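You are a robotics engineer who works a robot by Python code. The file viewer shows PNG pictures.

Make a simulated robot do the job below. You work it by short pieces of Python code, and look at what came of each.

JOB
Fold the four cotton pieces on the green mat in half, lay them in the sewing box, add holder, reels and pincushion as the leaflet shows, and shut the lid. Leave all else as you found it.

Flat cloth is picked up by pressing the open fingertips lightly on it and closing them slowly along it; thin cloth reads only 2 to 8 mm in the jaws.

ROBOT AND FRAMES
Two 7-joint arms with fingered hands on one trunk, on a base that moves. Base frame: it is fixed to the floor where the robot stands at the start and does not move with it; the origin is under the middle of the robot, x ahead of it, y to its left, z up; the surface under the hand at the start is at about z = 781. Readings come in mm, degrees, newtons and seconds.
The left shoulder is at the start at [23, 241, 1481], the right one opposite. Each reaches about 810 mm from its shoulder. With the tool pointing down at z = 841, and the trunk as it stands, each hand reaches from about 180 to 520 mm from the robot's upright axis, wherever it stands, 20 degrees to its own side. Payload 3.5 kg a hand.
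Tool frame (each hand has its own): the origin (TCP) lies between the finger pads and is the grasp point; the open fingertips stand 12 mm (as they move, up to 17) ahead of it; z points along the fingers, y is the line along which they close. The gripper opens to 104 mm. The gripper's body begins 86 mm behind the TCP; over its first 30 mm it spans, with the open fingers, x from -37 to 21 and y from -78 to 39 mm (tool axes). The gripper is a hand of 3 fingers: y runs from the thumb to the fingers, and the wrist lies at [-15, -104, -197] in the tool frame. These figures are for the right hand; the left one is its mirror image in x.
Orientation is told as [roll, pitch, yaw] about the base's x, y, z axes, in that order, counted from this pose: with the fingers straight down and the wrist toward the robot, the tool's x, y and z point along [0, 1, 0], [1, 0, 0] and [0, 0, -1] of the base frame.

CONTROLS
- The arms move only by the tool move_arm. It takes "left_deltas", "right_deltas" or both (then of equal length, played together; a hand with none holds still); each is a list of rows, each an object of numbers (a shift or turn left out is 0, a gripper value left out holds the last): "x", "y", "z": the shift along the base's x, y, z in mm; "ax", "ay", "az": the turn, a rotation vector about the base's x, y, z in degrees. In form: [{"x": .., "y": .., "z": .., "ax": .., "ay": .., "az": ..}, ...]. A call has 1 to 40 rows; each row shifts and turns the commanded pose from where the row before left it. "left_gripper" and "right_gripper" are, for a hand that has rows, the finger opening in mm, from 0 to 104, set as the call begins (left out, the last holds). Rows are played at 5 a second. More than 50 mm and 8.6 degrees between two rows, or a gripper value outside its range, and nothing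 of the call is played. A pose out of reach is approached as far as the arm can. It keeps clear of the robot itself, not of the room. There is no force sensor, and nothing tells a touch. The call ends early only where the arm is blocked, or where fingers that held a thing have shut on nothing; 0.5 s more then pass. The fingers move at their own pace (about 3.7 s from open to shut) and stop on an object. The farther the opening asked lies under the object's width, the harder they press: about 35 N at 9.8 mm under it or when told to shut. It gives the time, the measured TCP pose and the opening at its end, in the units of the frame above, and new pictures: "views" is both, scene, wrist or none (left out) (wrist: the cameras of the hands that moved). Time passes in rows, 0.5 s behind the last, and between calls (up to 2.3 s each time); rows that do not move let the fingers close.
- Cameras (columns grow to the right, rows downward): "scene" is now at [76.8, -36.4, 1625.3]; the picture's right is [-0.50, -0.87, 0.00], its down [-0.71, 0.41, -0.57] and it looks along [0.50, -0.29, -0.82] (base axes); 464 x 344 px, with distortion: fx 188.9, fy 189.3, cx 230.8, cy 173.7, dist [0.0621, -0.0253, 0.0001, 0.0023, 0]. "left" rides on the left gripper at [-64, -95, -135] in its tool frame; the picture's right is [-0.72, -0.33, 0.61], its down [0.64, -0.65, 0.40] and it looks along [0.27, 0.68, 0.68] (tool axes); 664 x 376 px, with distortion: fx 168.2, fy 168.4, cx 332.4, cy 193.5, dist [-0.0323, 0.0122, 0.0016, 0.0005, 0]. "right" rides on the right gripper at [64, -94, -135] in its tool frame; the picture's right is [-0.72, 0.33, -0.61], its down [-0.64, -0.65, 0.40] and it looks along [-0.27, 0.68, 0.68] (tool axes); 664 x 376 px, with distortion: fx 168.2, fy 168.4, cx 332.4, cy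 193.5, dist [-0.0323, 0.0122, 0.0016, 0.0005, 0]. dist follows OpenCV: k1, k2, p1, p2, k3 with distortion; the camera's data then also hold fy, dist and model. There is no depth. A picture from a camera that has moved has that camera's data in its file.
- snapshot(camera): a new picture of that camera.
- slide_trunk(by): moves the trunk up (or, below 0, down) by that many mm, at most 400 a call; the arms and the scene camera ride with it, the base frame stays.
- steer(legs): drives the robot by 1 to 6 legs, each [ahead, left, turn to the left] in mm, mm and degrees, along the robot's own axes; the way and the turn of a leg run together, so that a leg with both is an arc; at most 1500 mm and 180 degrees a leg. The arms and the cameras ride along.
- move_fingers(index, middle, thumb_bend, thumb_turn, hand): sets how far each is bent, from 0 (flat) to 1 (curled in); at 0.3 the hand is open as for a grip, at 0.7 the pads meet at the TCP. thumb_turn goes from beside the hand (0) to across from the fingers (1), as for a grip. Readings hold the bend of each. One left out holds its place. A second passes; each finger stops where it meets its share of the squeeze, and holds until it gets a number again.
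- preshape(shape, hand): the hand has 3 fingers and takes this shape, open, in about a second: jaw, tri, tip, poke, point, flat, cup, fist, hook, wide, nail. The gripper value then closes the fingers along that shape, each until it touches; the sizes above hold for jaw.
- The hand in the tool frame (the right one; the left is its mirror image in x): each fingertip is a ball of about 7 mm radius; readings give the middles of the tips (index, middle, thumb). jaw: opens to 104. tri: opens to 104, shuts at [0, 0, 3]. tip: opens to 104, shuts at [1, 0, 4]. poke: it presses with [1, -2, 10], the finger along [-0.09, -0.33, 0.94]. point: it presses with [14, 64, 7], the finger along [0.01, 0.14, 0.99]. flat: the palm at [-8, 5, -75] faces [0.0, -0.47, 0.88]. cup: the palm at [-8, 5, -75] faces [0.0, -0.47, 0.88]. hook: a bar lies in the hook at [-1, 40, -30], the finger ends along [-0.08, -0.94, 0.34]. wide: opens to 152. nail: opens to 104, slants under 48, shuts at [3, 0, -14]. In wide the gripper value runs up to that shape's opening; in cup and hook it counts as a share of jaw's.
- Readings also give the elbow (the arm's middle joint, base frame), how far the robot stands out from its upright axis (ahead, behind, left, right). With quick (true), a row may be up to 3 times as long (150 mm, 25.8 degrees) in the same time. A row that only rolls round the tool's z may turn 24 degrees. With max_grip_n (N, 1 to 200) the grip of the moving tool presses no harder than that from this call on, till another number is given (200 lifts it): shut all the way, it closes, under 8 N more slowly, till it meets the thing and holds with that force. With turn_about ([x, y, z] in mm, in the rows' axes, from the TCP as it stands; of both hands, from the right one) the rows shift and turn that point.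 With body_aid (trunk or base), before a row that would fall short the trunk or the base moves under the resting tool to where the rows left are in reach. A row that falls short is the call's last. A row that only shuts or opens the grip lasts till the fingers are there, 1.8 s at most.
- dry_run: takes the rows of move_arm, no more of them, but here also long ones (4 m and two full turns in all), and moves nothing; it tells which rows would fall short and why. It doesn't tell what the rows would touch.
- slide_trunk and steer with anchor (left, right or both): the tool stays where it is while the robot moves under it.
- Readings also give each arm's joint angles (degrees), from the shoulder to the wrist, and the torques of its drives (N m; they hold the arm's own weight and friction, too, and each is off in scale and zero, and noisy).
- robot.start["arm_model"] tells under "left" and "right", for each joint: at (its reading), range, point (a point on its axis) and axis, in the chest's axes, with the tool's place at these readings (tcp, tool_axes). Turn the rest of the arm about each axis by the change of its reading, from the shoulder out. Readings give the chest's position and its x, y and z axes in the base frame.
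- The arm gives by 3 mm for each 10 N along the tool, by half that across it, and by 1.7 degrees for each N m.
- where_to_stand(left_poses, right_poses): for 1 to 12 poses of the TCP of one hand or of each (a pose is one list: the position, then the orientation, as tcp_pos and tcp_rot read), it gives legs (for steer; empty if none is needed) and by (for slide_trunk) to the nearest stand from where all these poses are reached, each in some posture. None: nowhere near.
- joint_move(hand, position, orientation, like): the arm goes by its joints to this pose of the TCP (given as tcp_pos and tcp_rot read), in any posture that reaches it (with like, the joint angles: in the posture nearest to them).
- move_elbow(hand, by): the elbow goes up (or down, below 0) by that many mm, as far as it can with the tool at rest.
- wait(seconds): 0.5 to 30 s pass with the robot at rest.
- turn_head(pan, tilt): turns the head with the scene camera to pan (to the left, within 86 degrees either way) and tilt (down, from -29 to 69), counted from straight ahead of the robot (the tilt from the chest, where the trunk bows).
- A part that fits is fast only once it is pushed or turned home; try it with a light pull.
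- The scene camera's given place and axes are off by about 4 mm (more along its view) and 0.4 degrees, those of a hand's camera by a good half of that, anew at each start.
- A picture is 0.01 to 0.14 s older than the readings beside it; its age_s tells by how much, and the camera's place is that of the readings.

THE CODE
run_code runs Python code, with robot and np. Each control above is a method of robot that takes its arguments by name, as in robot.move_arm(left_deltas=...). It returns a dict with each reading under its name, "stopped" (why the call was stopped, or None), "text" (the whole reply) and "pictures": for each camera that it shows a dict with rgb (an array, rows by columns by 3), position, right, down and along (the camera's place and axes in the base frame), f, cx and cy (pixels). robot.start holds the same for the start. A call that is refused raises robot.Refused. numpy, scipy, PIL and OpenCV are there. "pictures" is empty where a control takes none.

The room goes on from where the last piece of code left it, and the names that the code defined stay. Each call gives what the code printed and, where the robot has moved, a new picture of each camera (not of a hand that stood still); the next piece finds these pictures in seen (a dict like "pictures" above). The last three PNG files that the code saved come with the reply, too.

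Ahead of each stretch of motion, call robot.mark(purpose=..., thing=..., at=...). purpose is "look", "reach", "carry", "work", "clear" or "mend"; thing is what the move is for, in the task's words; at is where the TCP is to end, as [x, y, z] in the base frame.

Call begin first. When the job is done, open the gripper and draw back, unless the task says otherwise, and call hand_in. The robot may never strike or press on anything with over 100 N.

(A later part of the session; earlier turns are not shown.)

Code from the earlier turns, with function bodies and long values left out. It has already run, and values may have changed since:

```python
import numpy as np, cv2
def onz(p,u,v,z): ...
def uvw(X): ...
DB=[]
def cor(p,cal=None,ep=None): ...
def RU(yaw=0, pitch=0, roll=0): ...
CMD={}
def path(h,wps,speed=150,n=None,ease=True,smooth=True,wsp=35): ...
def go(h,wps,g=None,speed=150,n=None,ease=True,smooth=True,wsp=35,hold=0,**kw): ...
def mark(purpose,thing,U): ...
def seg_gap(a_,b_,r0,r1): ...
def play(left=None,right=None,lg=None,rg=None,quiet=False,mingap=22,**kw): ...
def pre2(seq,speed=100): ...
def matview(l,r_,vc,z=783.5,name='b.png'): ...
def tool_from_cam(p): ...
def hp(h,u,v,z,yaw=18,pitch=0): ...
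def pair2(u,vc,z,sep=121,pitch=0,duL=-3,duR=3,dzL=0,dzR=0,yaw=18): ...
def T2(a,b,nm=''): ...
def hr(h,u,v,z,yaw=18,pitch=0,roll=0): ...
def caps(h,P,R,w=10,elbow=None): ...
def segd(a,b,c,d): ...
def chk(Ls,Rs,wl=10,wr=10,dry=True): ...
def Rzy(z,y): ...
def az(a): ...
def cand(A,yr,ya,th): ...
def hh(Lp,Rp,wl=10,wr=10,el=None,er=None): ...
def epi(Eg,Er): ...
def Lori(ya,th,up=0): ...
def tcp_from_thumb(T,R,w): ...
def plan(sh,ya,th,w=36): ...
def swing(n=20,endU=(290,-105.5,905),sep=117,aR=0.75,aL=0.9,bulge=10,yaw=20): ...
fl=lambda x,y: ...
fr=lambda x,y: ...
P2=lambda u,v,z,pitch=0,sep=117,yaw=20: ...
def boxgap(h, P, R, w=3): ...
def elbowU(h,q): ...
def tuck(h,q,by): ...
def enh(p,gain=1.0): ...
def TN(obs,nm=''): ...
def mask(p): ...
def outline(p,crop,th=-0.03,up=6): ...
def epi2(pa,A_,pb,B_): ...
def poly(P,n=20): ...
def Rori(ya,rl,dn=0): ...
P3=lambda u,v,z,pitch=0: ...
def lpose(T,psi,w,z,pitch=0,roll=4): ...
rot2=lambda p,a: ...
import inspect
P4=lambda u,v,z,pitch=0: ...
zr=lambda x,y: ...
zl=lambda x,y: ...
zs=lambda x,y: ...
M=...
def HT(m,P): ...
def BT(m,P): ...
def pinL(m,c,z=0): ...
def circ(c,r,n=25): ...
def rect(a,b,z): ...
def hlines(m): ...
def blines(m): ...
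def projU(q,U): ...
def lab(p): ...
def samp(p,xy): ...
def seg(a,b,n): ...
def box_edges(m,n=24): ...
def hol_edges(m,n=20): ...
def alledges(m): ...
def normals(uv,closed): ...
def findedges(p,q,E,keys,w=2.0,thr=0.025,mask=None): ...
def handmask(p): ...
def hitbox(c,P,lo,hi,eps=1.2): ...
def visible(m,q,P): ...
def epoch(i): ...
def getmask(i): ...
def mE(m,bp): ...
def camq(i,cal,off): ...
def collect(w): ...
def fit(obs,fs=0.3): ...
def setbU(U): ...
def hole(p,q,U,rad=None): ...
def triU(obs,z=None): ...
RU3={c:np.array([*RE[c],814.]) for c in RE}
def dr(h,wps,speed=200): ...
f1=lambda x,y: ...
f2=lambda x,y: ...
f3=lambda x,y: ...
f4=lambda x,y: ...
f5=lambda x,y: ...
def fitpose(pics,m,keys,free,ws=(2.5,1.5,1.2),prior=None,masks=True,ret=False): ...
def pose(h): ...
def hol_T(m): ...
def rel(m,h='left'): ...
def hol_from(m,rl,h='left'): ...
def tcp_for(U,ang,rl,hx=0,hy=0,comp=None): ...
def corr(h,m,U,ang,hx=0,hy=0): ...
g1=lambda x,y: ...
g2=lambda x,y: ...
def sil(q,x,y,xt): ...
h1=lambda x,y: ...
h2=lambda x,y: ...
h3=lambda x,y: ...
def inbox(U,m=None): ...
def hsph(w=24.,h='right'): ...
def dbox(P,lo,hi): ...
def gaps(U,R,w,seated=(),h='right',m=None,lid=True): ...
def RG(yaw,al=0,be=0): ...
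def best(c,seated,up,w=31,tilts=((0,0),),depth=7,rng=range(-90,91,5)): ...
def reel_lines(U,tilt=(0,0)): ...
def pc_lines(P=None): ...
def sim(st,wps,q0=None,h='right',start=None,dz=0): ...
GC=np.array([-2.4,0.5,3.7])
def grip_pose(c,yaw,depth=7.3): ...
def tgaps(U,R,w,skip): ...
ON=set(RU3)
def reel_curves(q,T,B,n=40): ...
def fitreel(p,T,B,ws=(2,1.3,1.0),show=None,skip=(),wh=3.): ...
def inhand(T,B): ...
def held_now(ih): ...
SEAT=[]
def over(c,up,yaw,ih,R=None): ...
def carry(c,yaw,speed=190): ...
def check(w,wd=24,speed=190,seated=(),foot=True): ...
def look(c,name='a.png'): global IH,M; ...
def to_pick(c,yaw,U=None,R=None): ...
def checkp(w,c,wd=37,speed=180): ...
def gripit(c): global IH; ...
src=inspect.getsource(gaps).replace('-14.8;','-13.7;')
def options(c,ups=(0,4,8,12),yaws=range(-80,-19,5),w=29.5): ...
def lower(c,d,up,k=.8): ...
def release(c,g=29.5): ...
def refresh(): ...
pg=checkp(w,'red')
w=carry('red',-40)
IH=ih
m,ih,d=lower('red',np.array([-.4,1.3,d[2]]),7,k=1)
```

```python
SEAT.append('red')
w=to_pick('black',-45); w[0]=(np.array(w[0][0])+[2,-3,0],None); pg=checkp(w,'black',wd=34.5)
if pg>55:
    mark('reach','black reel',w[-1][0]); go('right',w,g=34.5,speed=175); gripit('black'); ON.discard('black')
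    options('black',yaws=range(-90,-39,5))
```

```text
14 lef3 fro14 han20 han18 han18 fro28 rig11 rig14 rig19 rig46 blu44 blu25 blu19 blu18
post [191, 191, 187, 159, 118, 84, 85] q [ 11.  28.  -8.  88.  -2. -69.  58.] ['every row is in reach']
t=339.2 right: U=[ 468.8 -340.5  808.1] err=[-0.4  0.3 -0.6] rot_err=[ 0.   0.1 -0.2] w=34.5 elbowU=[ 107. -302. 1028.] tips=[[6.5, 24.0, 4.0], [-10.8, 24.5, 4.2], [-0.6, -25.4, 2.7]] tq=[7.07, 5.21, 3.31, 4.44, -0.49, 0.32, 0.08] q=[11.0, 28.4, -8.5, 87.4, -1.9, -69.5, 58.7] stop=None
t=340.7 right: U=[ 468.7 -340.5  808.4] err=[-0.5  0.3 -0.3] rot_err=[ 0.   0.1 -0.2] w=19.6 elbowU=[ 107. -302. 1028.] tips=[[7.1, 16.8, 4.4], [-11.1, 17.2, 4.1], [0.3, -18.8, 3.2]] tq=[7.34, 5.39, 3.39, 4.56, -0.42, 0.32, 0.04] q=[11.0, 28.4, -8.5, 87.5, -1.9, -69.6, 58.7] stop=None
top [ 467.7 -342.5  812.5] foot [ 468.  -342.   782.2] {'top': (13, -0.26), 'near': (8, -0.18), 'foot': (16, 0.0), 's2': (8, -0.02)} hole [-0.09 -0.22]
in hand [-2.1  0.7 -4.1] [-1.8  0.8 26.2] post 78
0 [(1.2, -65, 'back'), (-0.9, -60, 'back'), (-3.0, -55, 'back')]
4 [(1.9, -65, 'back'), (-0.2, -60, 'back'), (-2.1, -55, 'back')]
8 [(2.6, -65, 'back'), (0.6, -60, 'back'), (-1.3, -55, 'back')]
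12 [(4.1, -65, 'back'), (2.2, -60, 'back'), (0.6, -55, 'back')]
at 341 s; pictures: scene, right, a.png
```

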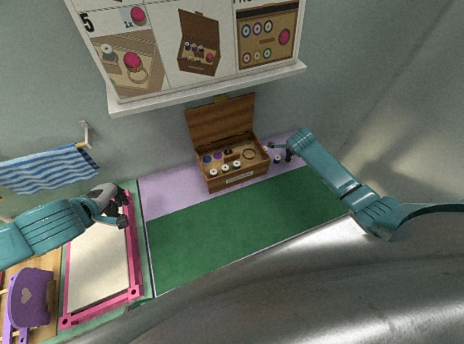

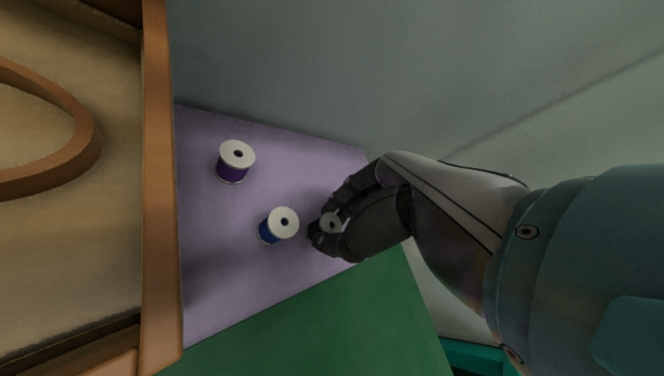

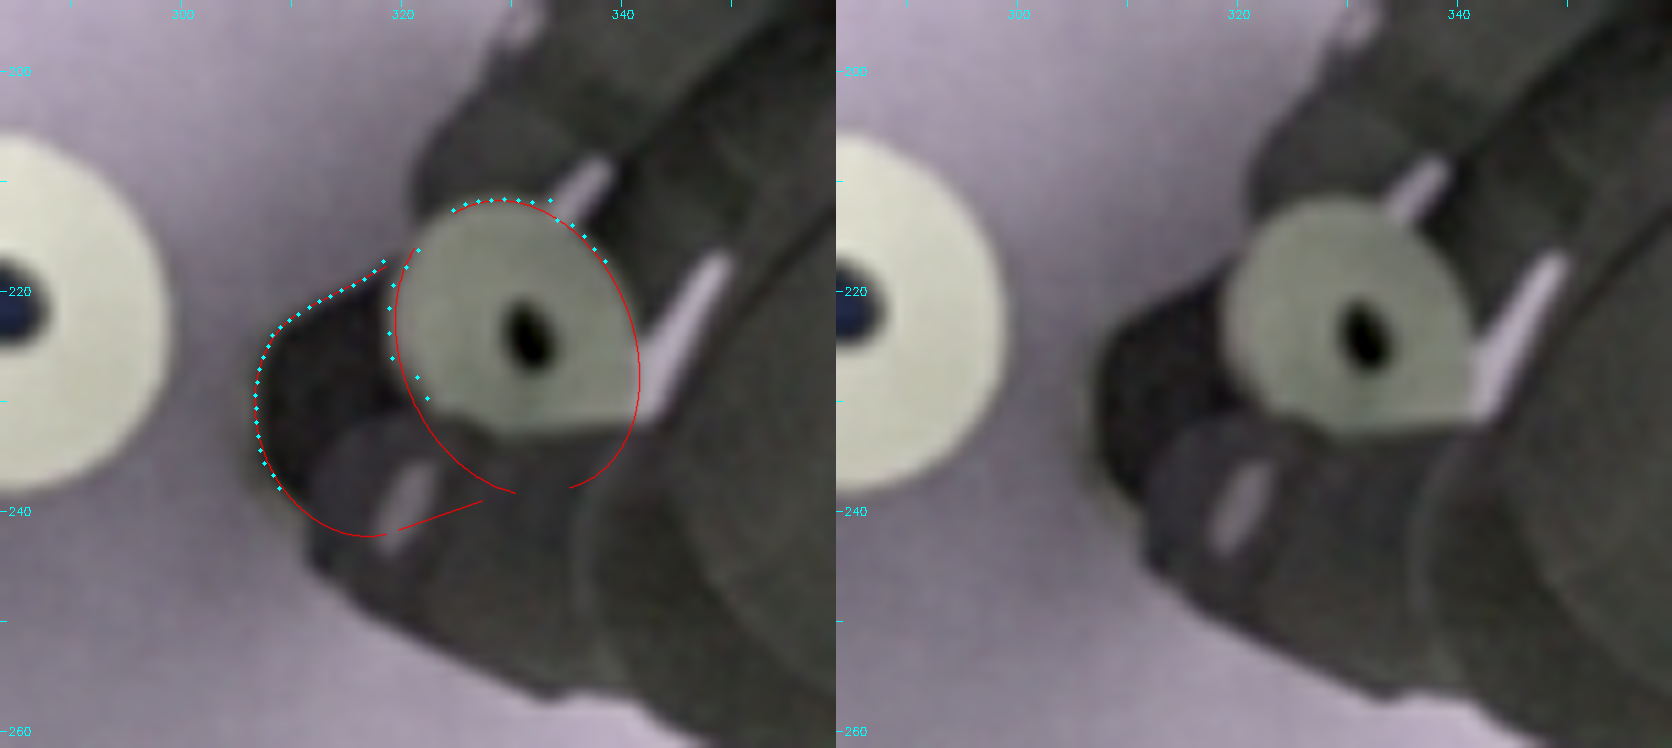

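```python
U,R=over('black',26,-63,IH); U0=uvw(CMD['right'][0])
w=[(U0+[0,0,38],None),([477,-296,897],RU(-46)),([497,-225,920],RU(-50)),([523,-168,909],RU(-58)),([U[0]-4,U[1]-18,899],R),(U,R)]
check(w,seated=SEAT,speed=160)
for up in (26,12,8): print(up,{k:round(float(v),1) for k,v in gaps(*over('black',up,-63,IH),29.5,SEAT).items() if v<30})
```

```text
13 ri43/102 ri61/102 ri77/99 ri60/77 ri42/51 ri25/23 sh23/9 sh16/7 sh14/29 sh17/12 li16/17 li11/18 li10/17
post [84, 80, 111, 160, 189, 191, 191] q [  40.   -2.  -26.   68.  -24. -100.   83.] ['every row is in reach']
26 {'back': 8.8, 'lid': 9.1, 'handle': 25.5, 'shelf': 26.2, 'wall': 28.3}
12 {'back': 3.3, 'lid': 7.9, 'handle': 21.7, 'wall': 28.3}
8 {'back': 1.8, 'lid': 7.5, 'handle': 20.9, 'wall': 28.3}
at 341 s; pictures: scene
```

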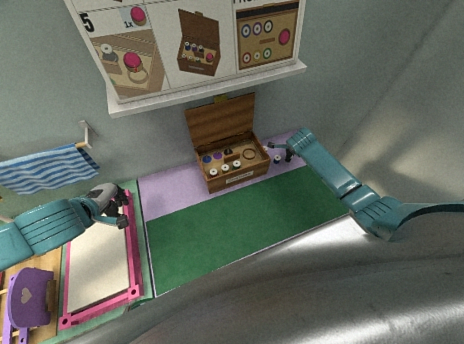

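```python
w=[(U0+[0,0,38],None),([475,-294,900],RU(-46)),([490,-228,922],RU(-49)),([517,-175,913],RU(-56)),([U[0]-6,U[1]-22,900],R),(U,R)]
check(w,seated=SEAT,speed=150)
mark('carry','black reel',over('black',10,-63,IH)[0])
go('right',w,speed=150)
m,ih,d=look('black')
```

```text
14 ri42/102 ri58/102 ri77/101 ri66/84 ri49/59 ri32/35 ri26/12 sh23/11 sh15/14 sh13/23 sh17/10 li16/18 li11/18 li10/17
post [85, 79, 102, 144, 183, 191, 191] q [  40.   -2.  -26.   68.  -24. -100.   83.] ['every row is in reach']
t=343.9 right: U=[ 551.4 -101.1  895.7] err=[-0.9  0.1 -0.1] rot_err=[-0.   0.2 -0.2] w=19.5 elbowU=[ 243. -139. 1063.] tips=[[7.1, 16.1, 3.7], [-11.2, 15.9, 3.8], [0.3, -18.8, 3.2]] tq=[11.95, -1.62, 1.81, 4.95, -0.48, 0.05, 0.02] q=[40.9, -1.0, -27.7, 68.3, -21.8, -100.5, 83.9] stop=None
{'hu': 508.91, 'hv': -102.08, 'ha': 2.41} [(67, 0.19)]
{'bu': 509.35, 'bv': -101.83, 'ba': 1.95} [(56, 0.1)]
top [ 551.3 -101.8  899.8] foot [ 548.5 -100.9  869.5] {'top': (11, 0.2), 'near': (6, 0.47), 'foot': (15, 0.0), 's2': (8, -0.05)} hole [0.25 0.08]
in hand [-0.5  0.6 -4.1] [-2.8 -1.3 26.2] was [-2.1  0.7 -4.1] [-1.8  0.8 26.2]
pin - foot [  2.7  -1.2 -26. ] tilt [ 5.7 -1.2]
at 344 s; pictures: scene, right, a.png, b.png
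```

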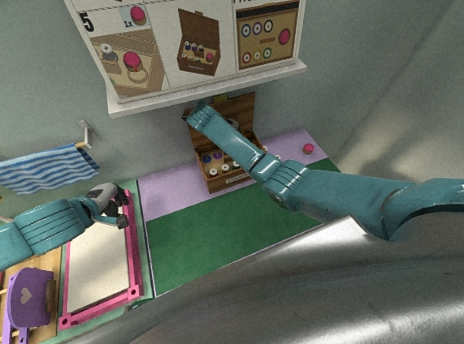

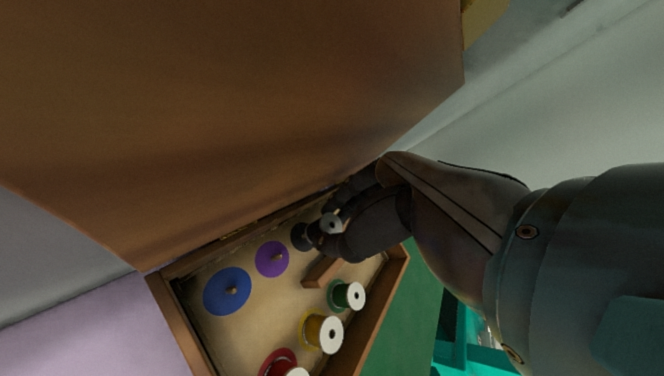

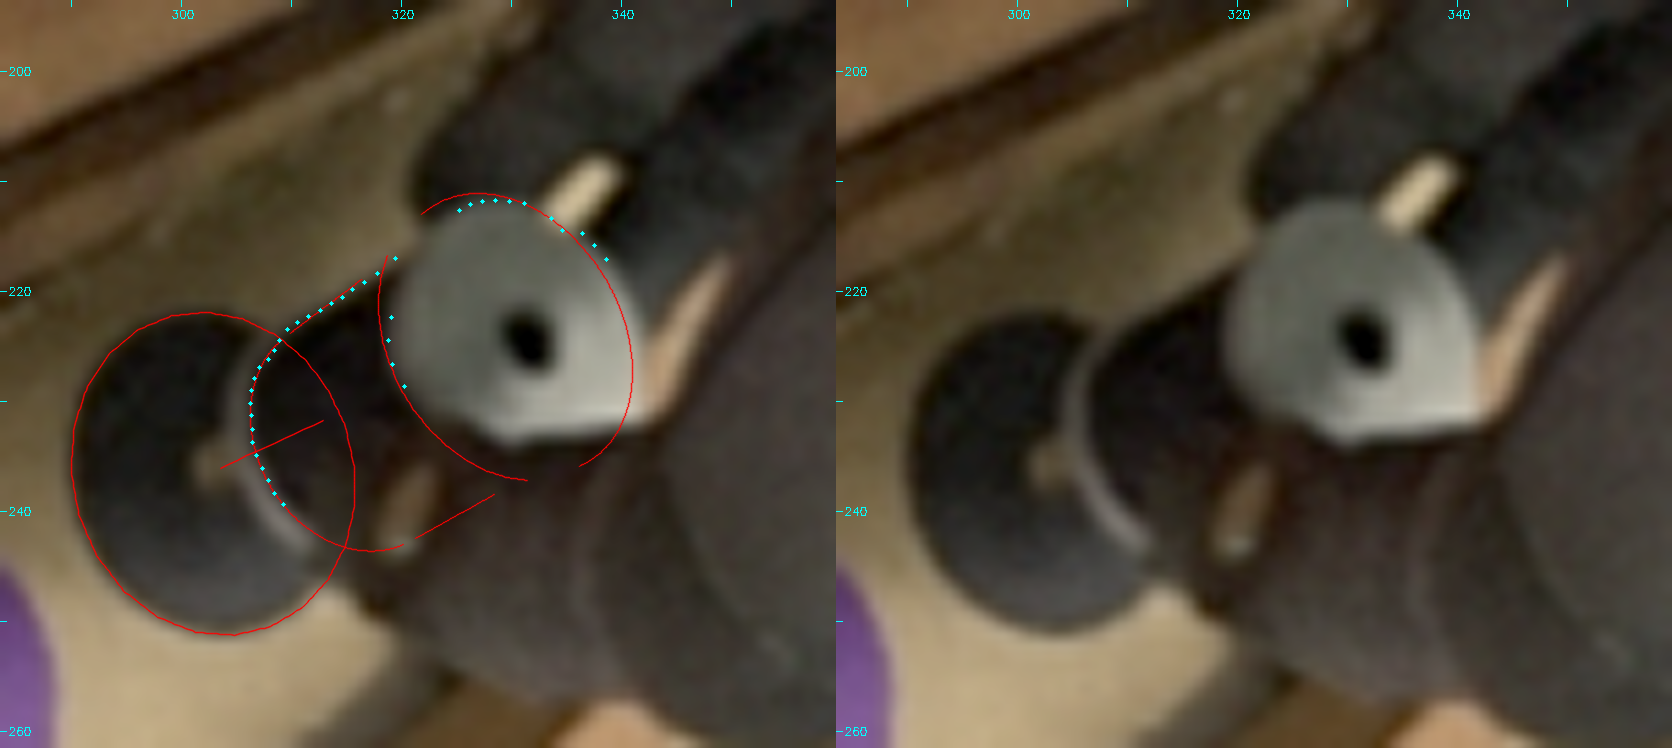

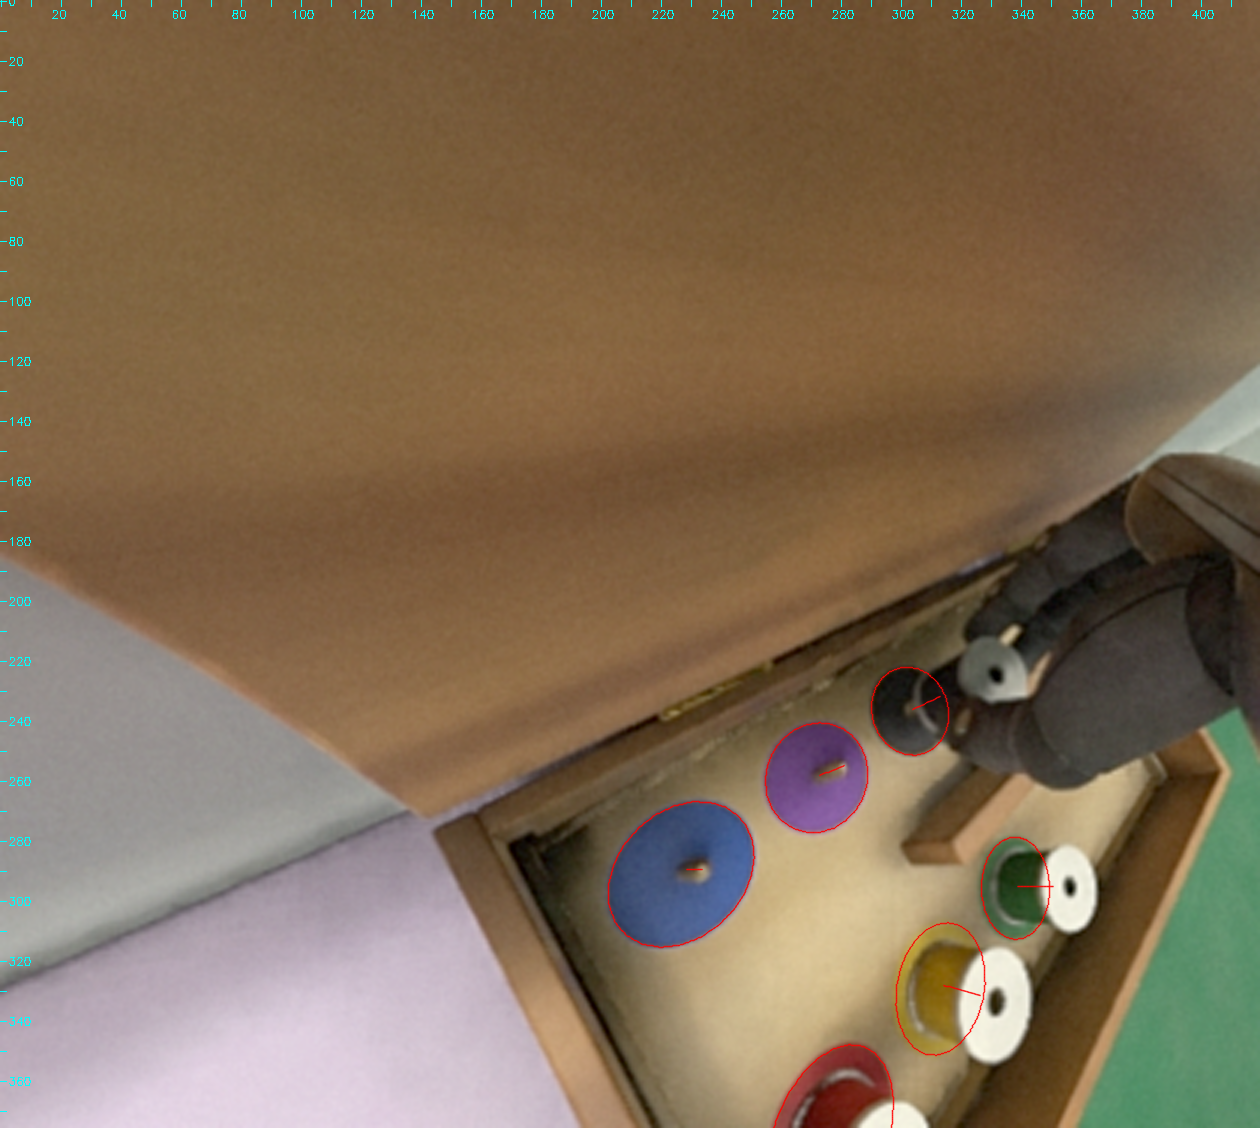

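```python
r_=DB[-1]; T,B=held_now(IH); T,B=fitreel(r_,T,B,wh=0,ws=(1.3,1.0,1.0),show=('a.png',[])); ih=inhand(T,B); print(ih[0].round(1),ih[1].round(1))
P,R=pose('right')
for nm,x in (('fit',ih[1]),('grip',IH[1])): print(nm,(HT(m,pinL(m,'black'))[0]-uvw(P+R@x)).round(1))
mm=fitpose([r_],M,['black'],['hu','hv'],masks=False); print((HT(mm,pinL(mm,'black'))[0]-uvw(P+R@IH[1])).round(1))
```

```text
top [ 550.  -102.   899.8] foot [ 549.  -100.9  869.5] {'top': (14, -0.15), 'near': (7, -0.3), 'foot': (16, 0.01), 's2': (8, 0.0)} hole [1.   1.08]
[-1.7  0.2 -4.1] [-2.3 -1.  26.2]
fit [  2.2  -1.2 -26. ]
grip [  0.9   0.2 -26. ]
{'hu': 509.03, 'hv': -101.75} [(19, 0.1)]
[  1.    0.6 -26. ]
at 344 s; pictures: a.png
```

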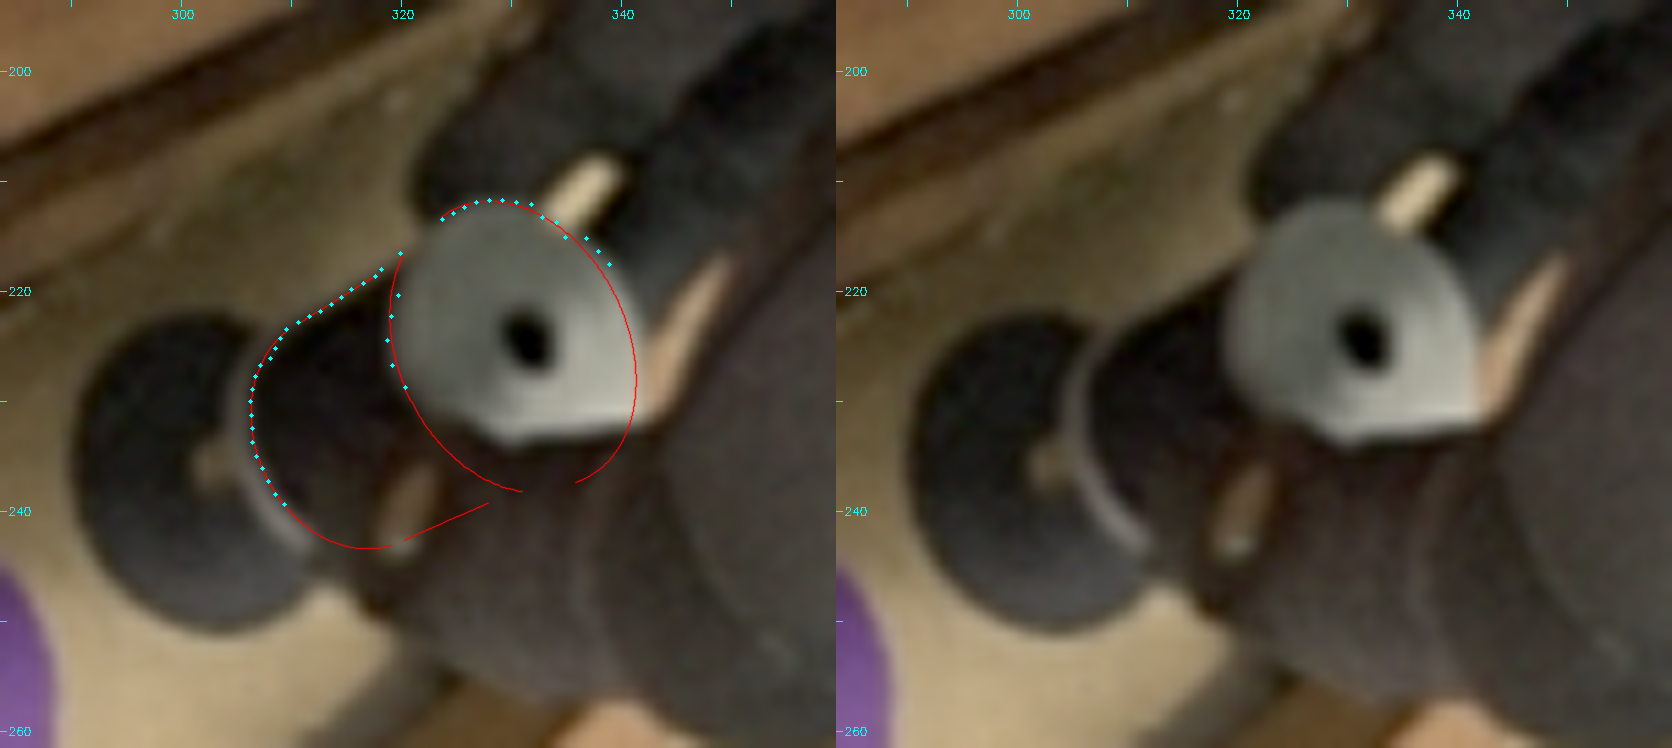

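```python
exec(inspect.getsource(hole).replace('sc[j]<0.15','sc[j]<0.06').replace('np.percentile(val,75)-val-0.04','(np.percentile(val,35)+val.min())/2-val').replace('np.percentile(val,75)-val-0.03','(np.percentile(val,35)+val.min())/2-val')) if False else None
def hole(p,q,U,rad=None):
    c=projU(q,np.array([U],float))[0]; H,W=p['rgb'].shape[:2]
    if not(6<c[0]<W-7 and 6<c[1]<H-7): return None
    ring=projU(q,circ(np.array(U,float),8.5,17)[:-1])-c
    g=np.arange(-(rad or 4),(rad or 4)+.01,.25); G=np.stack(np.meshgrid(g,g),-1).reshape(-1,2)+c
    ce=samp(p,G).mean(-1); rg=np.percentile(samp(p,G[:,None]+ring[None]).min(-1),25,axis=-1); sc=rg-ce; j=np.argmax(sc)
    if sc[j]<0.08: return None
    x=G[j]; gg=np.stack(np.meshgrid(np.linspace(-1,1,21),np.linspace(-1,1,21)),-1).reshape(-1,2); gg=gg[np.linalg.norm(gg,axis=1)<=1]*6.0
    for _ in range(3):
        pts=projU(q,np.array(U,float)+np.c_[gg,np.zeros(len(gg))])-c+x
        val=samp(p,pts).mean(-1); w_=np.clip((np.percentile(val,50)*.65+val.min()*.35)-val,0,None); x=(pts*w_[:,None]).sum(0)/w_.sum()
    return x
IH=(ih[0],np.array([-2.1,-.4,26.2]))
m,ih,d=lower('black',np.array([1.8,-.5,-26.]),10.5,k=1)
print(ih[0]-IH[0])
if np.linalg.norm(ih[0]-IH[0])<1.5: release('black',28.5)
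```

```text
{'back': 1.0, 'lid': 6.0}
t=345.4 right: U=[ 553.4 -102.1  879.7] err=[-0.7 -0.4 -0.6] rot_err=[ 0.1  0.3 -0.2] w=20.2 elbowU=[ 242. -138. 1063.] tips=[[6.3, 15.9, 4.1], [-11.2, 15.9, 3.8], [0.3, -18.8, 3.2]] tq=[12.32, -2.02, 1.61, 4.61, -0.65, 0.19, 0.08] q=[40.8, -1.3, -27.5, 65.0, -21.9, -97.5, 85.2] stop=None
{'hu': 508.77, 'hv': -102.04, 'ha': 2.42} [(64, 0.19)]
{'bu': 509.54, 'bv': -101.93, 'ba': 1.94} [(52, 0.11)]
top [ 551.3 -103.9  883.8] foot [ 552.1 -101.4  853.5] {'top': (13, -0.08), 'near': (8, 0.45), 'foot': (15, 0.01), 's2': (6, 0.02)} hole [0.35 0.02]
in hand [-2.7  0.7 -4.1] [-1.1 -1.  26.2] was [-1.7  0.2 -4.1] [-2.1 -0.4 26.2]
pin - foot [ -1.1  -0.7 -10. ] tilt [-1.1 -4.3]
[-1.00691515  0.47509395  0.0018564 ]
t=346.8 right: U=[ 553.7 -102.3  879.9] err=[-0.4 -0.6 -0.4] rot_err=[ 0.1  0.3 -0.2] w=26.9 elbowU=[ 242. -138. 1063.] tips=[[6.6, 21.2, 4.4], [-11.0, 21.1, 3.9], [-0.7, -22.7, 2.6]] tq=[12.5, -1.99, 1.54, 4.62, -0.56, 0.07, 0.03] q=[40.8, -1.3, -27.5, 65.1, -21.9, -97.5, 85.2] stop=None
top [ 550.2 -103.7  873.9] foot [ 552.8 -101.7  843.6] {'top': (10, 0.07), 'near': (8, 0.15), 'foot': (13, 0.13), 's2': (3, 0.24)} hole [0.18 0.1 ]
pin [ 551.1 -102.8  843.6]
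at 347 s; pictures: scene, right, c.png, b.png, a.png
```

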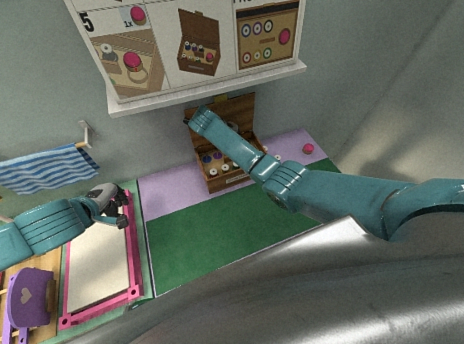

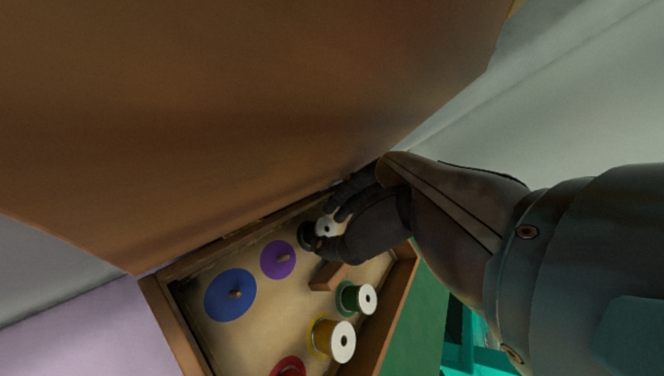

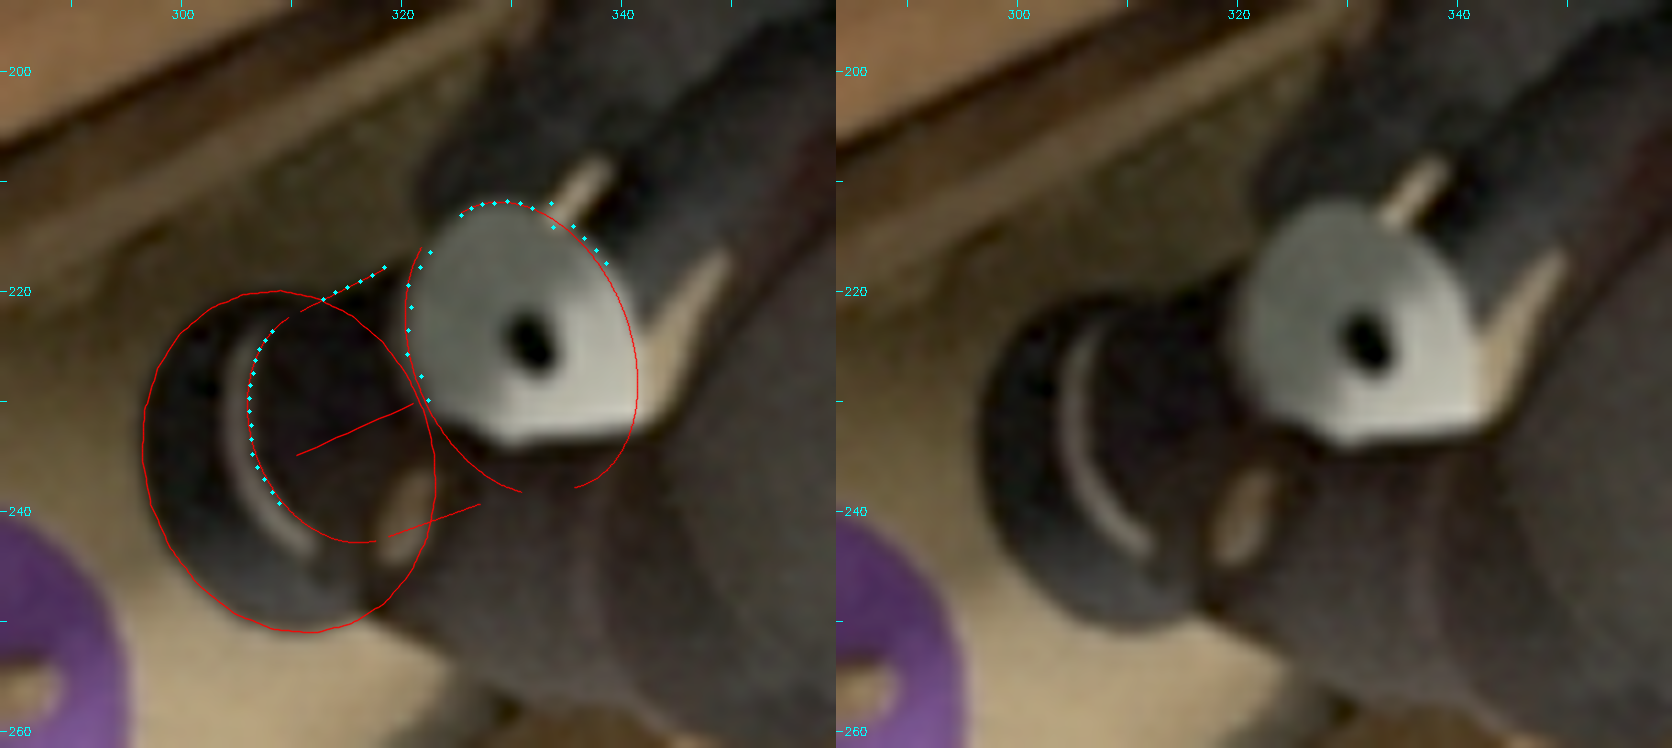

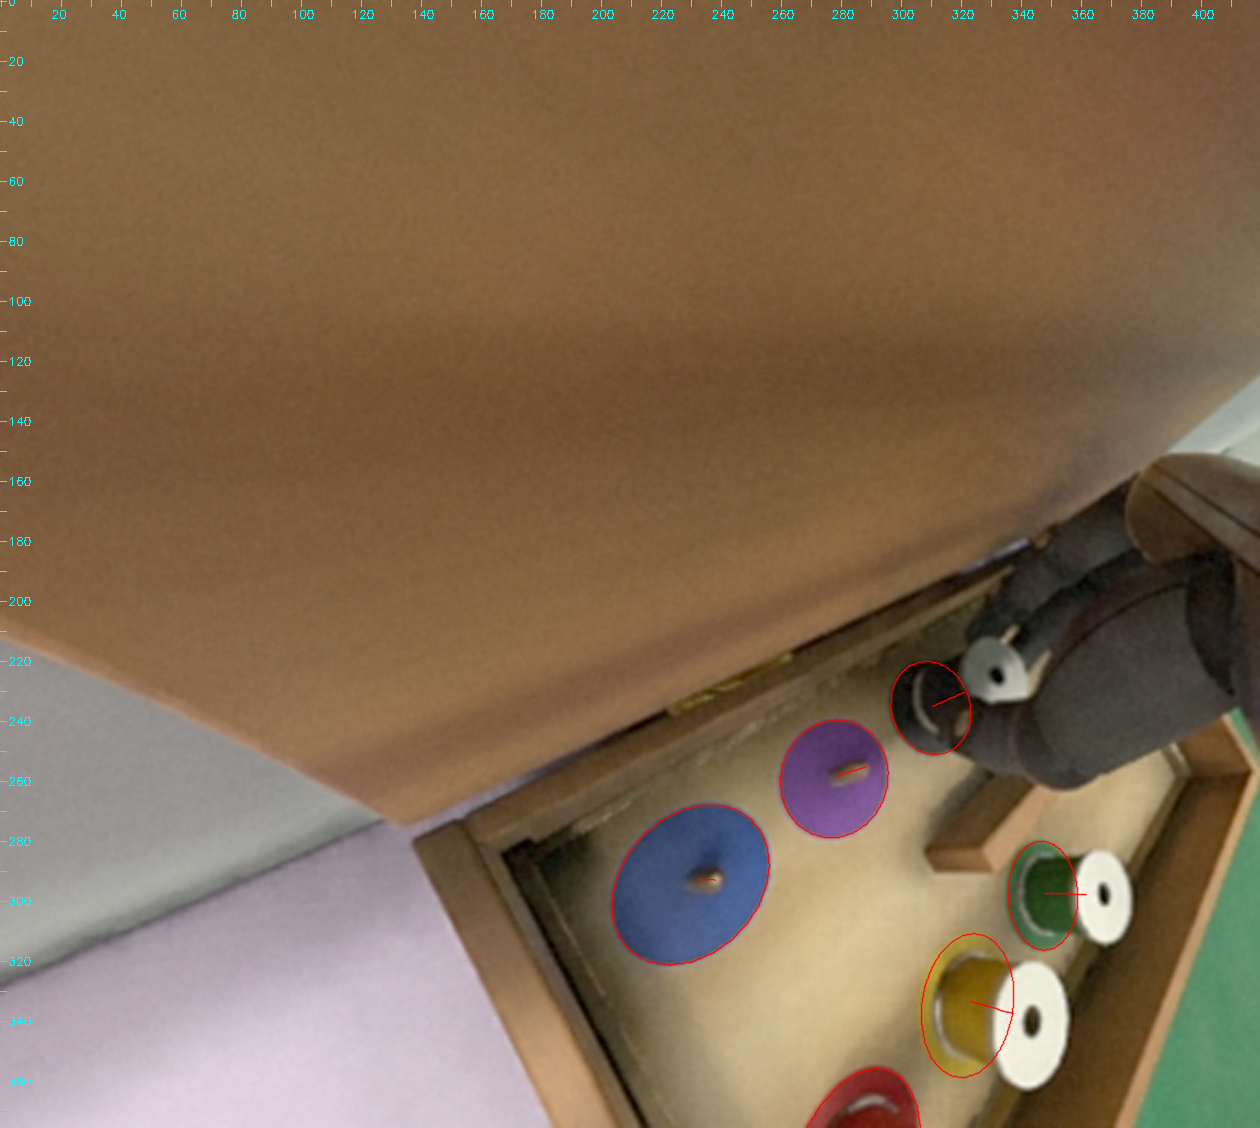

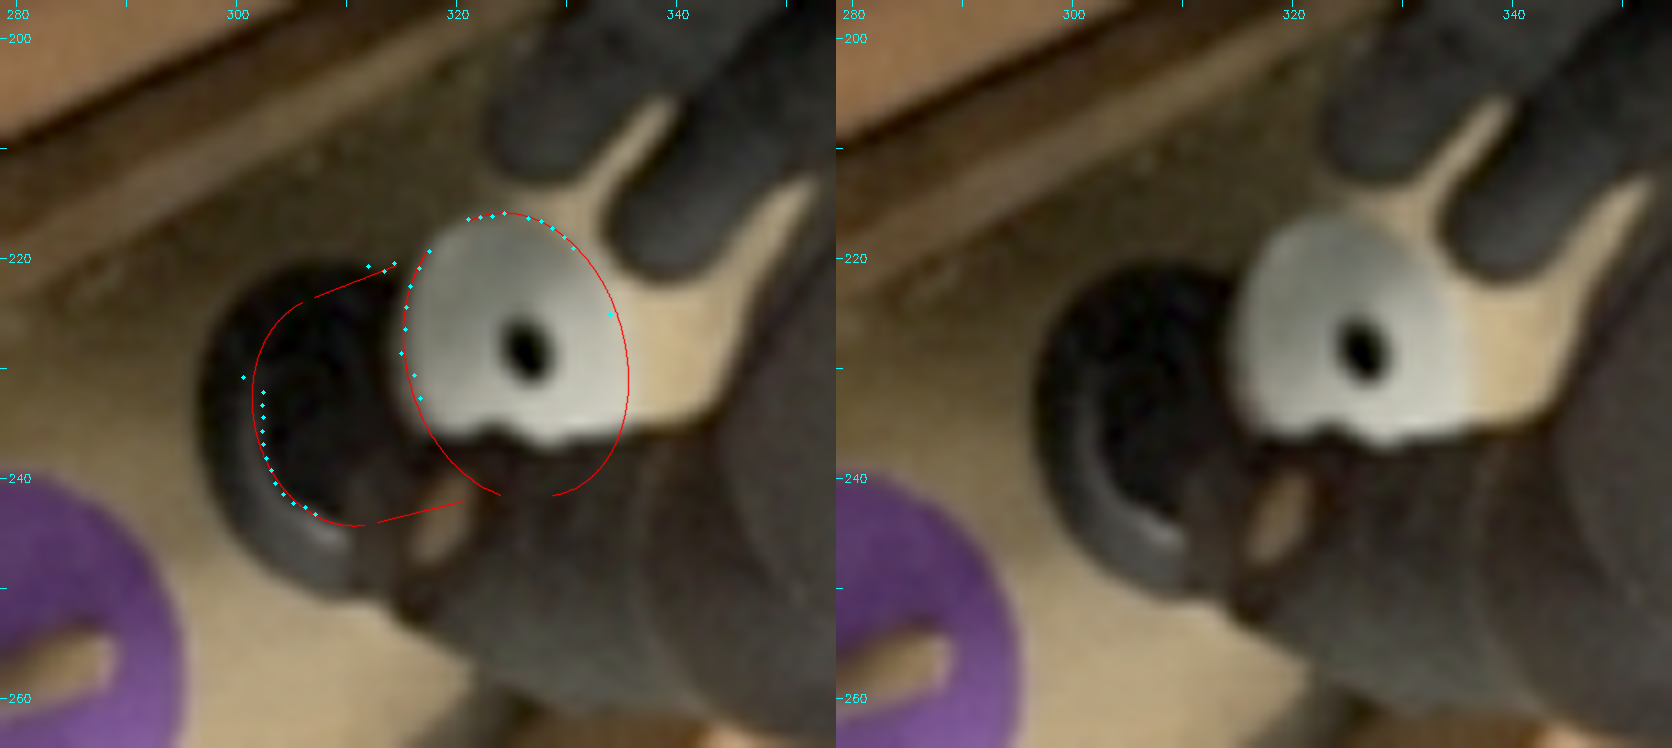

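```python
SEAT.append('black')
exec(src.replace('618-Pu','612-Pu'))
def scan(c,seated,up,depth=7.0,w=28.5):
    U0=HT(M,pinL(M,c))[0]; res=[]
    for al in (-6,0,6,12):
        for be in (0,8,15,22):
            for yaw in range(-90,-29,5):
                R=RU(yaw,al,be); U=U0+[0,0,up+30.3-depth]-uvw(R@GC); g=gaps(U,R,w,seated); g['lid']-=3; g['wall']-=5; g['shelf']-=5; n=min(g,key=g.get); res.append((float(round(g[n],1)),yaw,al,be,n))
    print(c,up,sorted(res)[::-1][:4],'| al0',[max(r_ for r_ in res if r_[2]==0 and r_[3]==b) for b in (0,8,15)])
for up in (8,12): scan('purple',['black'],up); scan('blue',['purple'],up)
for y in (-30,-20,-10):
    for be in (0,8,15):
        R=RU(y,0,be); print(y,be,tgaps(RU3['purple']+[0,0,-7]-uvw(R@GC),R,34.5,'purple'),end='; ')
```

```text
purple 8 [(5.6, -90, 12, 15, 'black'), (4.9, -90, 12, 22, 'black'), (4.3, -90, 6, 15, 'black'), (4.2, -85, 12, 15, 'black')] | al0 [(0.3, -60, 0, 0, 'black'), (0.3, -80, 0, 8, 'black'), (0.9, -85, 0, 15, 'black')]
blue 8 [(2.3, -35, 12, 22, 'back'), (2.2, -40, 12, 22, 'left'), (1.7, -30, 12, 22, 'back'), (1.6, -45, 6, 22, 'purple')] | al0 [(-2.2, -50, 0, 0, 'back'), (-0.4, -50, 0, 8, 'back'), (-0.3, -45, 0, 15, 'back')]
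purple 12 [(6.6, -90, 12, 15, 'wall'), (6.4, -90, 12, 22, 'black'), (6.1, -90, 6, 15, 'black'), (6.0, -85, 12, 15, 'black')] | al0 [(2.7, -65, 0, 0, 'black'), (2.2, -55, 0, 8, 'black'), (3.4, -85, 0, 15, 'black')]
blue 12 [(3.5, -35, 12, 22, 'back'), (3.1, -40, 12, 22, 'left'), (3.0, -30, 12, 22, 'back'), (2.7, -35, 12, 15, 'back')] | al0 [(-0.5, -55, 0, 0, 'left'), (1.3, -50, 0, 8, 'left'), (1.8, -50, 0, 15, 'left')]
-30 0 ('right', 1.1); -30 8 ('right', 8.6); -30 15 ('right', 14.9); -20 0 ('right', 5.8); -20 8 ('right', 14.1); -20 15 ('right', 20.3); -10 0 ('right', 10.5); -10 8 ('right', 19.9); -10 15 ('wall', 23.8);
at 347 s; pictures: none, as the robot has not moved
```

```python
refresh()
Rk=RU(-22,0,8); Uk=RU3['purple']+[0,0,-6.8]-uvw(Rk@GC); U0=uvw(CMD['right'][0])
w=[(U0+[-3,0,16],None),([541,-135,905],RU(-55,0,2)),([532,-225,906],RU(-33,0,6)),([Uk[0]-2,Uk[1]-4,888],Rk),(Uk+[0,-1,24],Rk),(Uk+[.4,-.3,.3],Rk)]
pg=checkp(w,'purple',wd=34.5,speed=140)
```

```text
blue [ 477.3 -292.9  812.5] [[477.9, -292.6], [477.4, -292.9], [477.3, -292.9], [477.2, -292.8], [477.3, -292.8]]
purple [ 539.7 -263.8  812.5] [[540.2, -263.7], [539.6, -263.9], [539.5, -264.1], [539.7, -263.9], [539.7, -264.0]]
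12 bac4 lid11 she18 han19 rig10 rig11 rig10 rig23 rig20 rig15 rig14 rig14
post [191, 191, 171, 123, 111, 121] q [ 21.  28. -17.  77.  15. -53.  41.] ['every row is in reach']
at 347 s; pictures: scene
```

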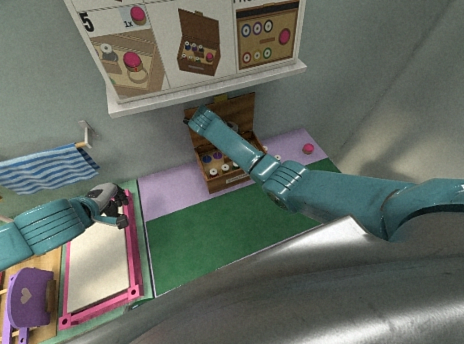

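```python
mark('reach','purple reel',w[-1][0]); go('right',w,g=34.5,speed=140); gripit('purple'); ON.discard('purple')
for y in (-65,-60,-55,-50):
    print(y,{k:round(float(v),1) for k,v in gaps(*over('purple',12,0,IH,RU(y,0,8)),28.5,SEAT).items() if v<30})
```

```text
t=349.6 right: U=[ 540.9 -261.4  810.1] err=[0.6 0.9 0.1] rot_err=[-0.1  0.   0.1] w=33.4 elbowU=[ 152. -295. 1039.] tips=[[5.6, 24.1, 4.2], [-11.0, 24.3, 3.8], [0.2, -25.3, 3.4]] tq=[8.68, 4.67, 3.74, 4.16, -0.21, 0.61, 0.04] q=[21.2, 27.9, -16.6, 77.0, 14.7, -53.1, 40.2] stop=None
t=350.9 right: U=[ 540.5 -262.   809.7] err=[ 0.3  0.3 -0.3] rot_err=[-0.1  0.   0. ] w=20.0 elbowU=[ 152. -295. 1039.] tips=[[5.2, 17.1, 3.8], [-11.6, 17.3, 3.7], [0.1, -16.7, 2.9]] tq=[9.36, 4.54, 3.48, 4.39, -0.17, 0.57, 0.05] q=[21.2, 27.9, -16.6, 77.0, 14.7, -53.1, 40.2] stop=None
top [ 541.6 -264.5  812.5] foot [ 541.9 -264.1  782.2] {'top': (6, 0.0)} hole None
in hand [-1.5  1.9 -3. ] [-5.5  2.2 27. ] post 116
-65 {'back': 6.7, 'lid': 14.7, 'handle': 29.3, 'black': 2.9}
-60 {'back': 5.0, 'lid': 12.2, 'black': 2.9}
-55 {'back': 3.5, 'lid': 9.7, 'black': 3.3, 'wall': 28.8}
-50 {'back': 2.1, 'lid': 7.4, 'black': 3.9, 'wall': 26.6}
at 351 s; pictures: scene, right, a.png
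```

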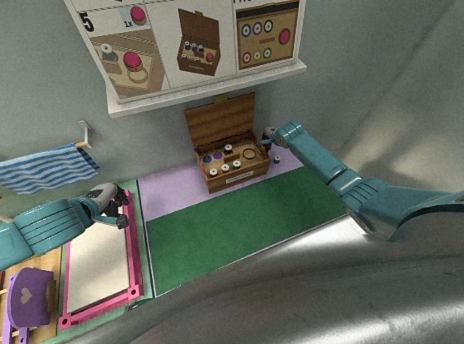

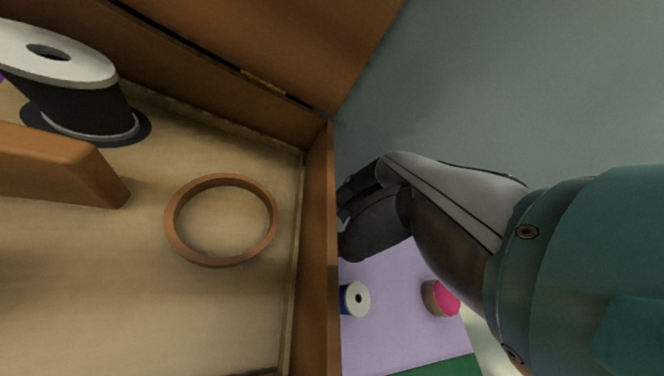

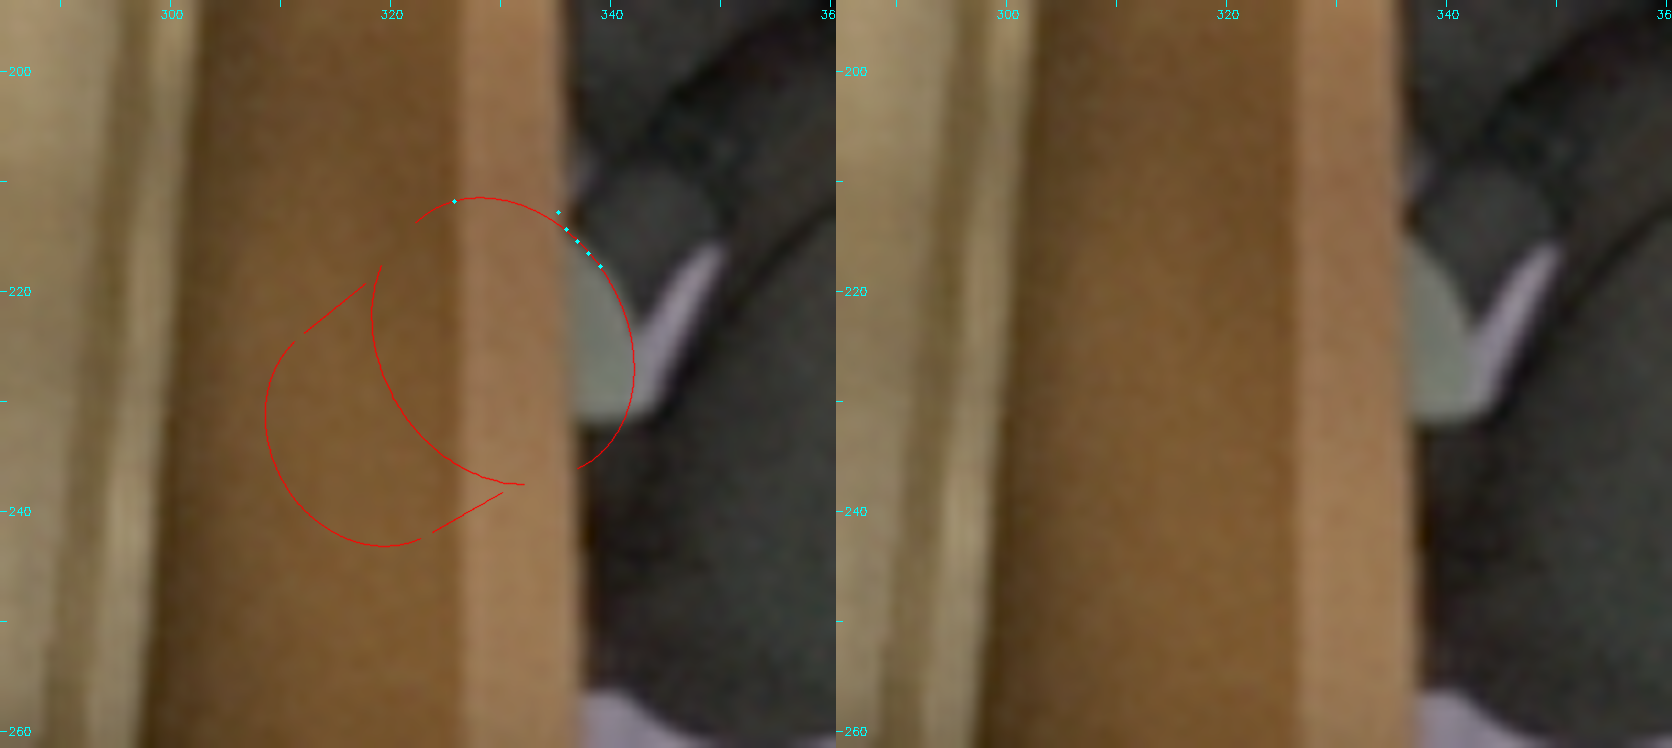

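```python
IH=(np.array([-1.9,1.2,-3.0]),np.array([-6.1,1.2,27.0]))
Rp=RU(-57,0,8); U,R=over('purple',26,0,IH,Rp); U0=uvw(CMD['right'][0])
w=[(U0+[-1,-2,40],None),([533,-264,905],RU(-24,0,8)),([522,-226,921],RU(-32,0,8)),([532,-165,914],RU(-45,0,8)),([U[0]-6,U[1]-24,909],Rp),(U,Rp)]
def footgap(w,speed):
    out=[]
    for P,R in path('right',w,speed,40):
        F=uvw(P+R@IH[1]); g=[99]
        for c in SEAT:
            C=HT(M,pinL(M,c))[0]; dr_=np.linalg.norm(F[:2]-C[:2])-27.3; dz=F[2]-874; g.append(np.hypot(max(dr_,0),max(dz,0)))
        out.append(round(min(g)))
    print('foot to reels',min(out))
check(w,seated=SEAT,speed=140); footgap(w,140)
```

```text
15 ri15/27 ri15/28 ri20/29 ri22/29 ri27/28 ri25/13 ri26/9 ri21/10 sh24/29 sh22/11 sh20/11 sh19/15 li17/19 ba12/18 ba10/17
post [122, 114, 108, 132, 176, 191, 191, 191] q [ 36.  -2. -30.  76. -23. -95.  85.] ['every row is in reach']
foot to reels 6
at 351 s; pictures: scene
```

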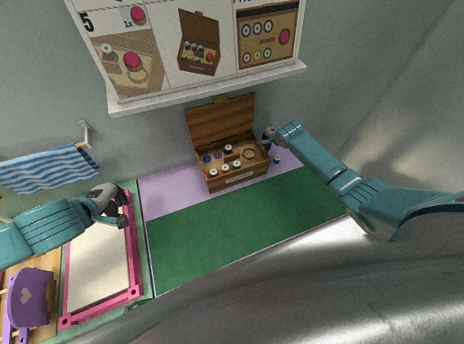

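```python
w[-2]=([U[0]-6,U[1]-22,911],Rp)
mark('carry','purple reel',over('purple',12,0,IH,Rp)[0])
go('right',w,speed=140)
m,ih,d=look('purple')
```

```text
t=354.3 right: U=[550.7 -54.6 896.8] err=[ 0.3  0.9 -0.3] rot_err=[-0.2 -0.1  0.2] w=19.8 elbowU=[ 226. -141. 1049.] tips=[[5.2, 17.1, 3.8], [-11.6, 17.3, 3.7], [-0.5, -17.4, 3.3]] tq=[11.18, -2.58, 1.89, 4.98, -0.59, 0.27, 0.06] q=[36.9, -0.3, -33.2, 76.0, -20.0, -95.7, 87.8] stop=None
{'hu': 509.03, 'hv': -102.01, 'ha': 2.43} [(30, 0.09)]
{'bu': 509.4, 'bv': -101.82, 'ba': 1.88} [(71, 0.18)]
top [548.3 -57.3 899.5] foot [550.5 -56.  869.3] {'top': (13, -0.1), 'near': (7, 0.03), 'foot': (14, -0.08), 's2': (6, -0.92)} hole [ 0.12 -0.04]
in hand [-3.1  1.  -3.2] [-5.1  1.2 27.1] was [-1.9  1.2 -3. ] [-6.1  1.2 27. ]
pin - foot [ -1.2  -1.  -25.7] tilt [-3.9 -1.9]
at 354 s; pictures: scene, right, a.png, b.png
```

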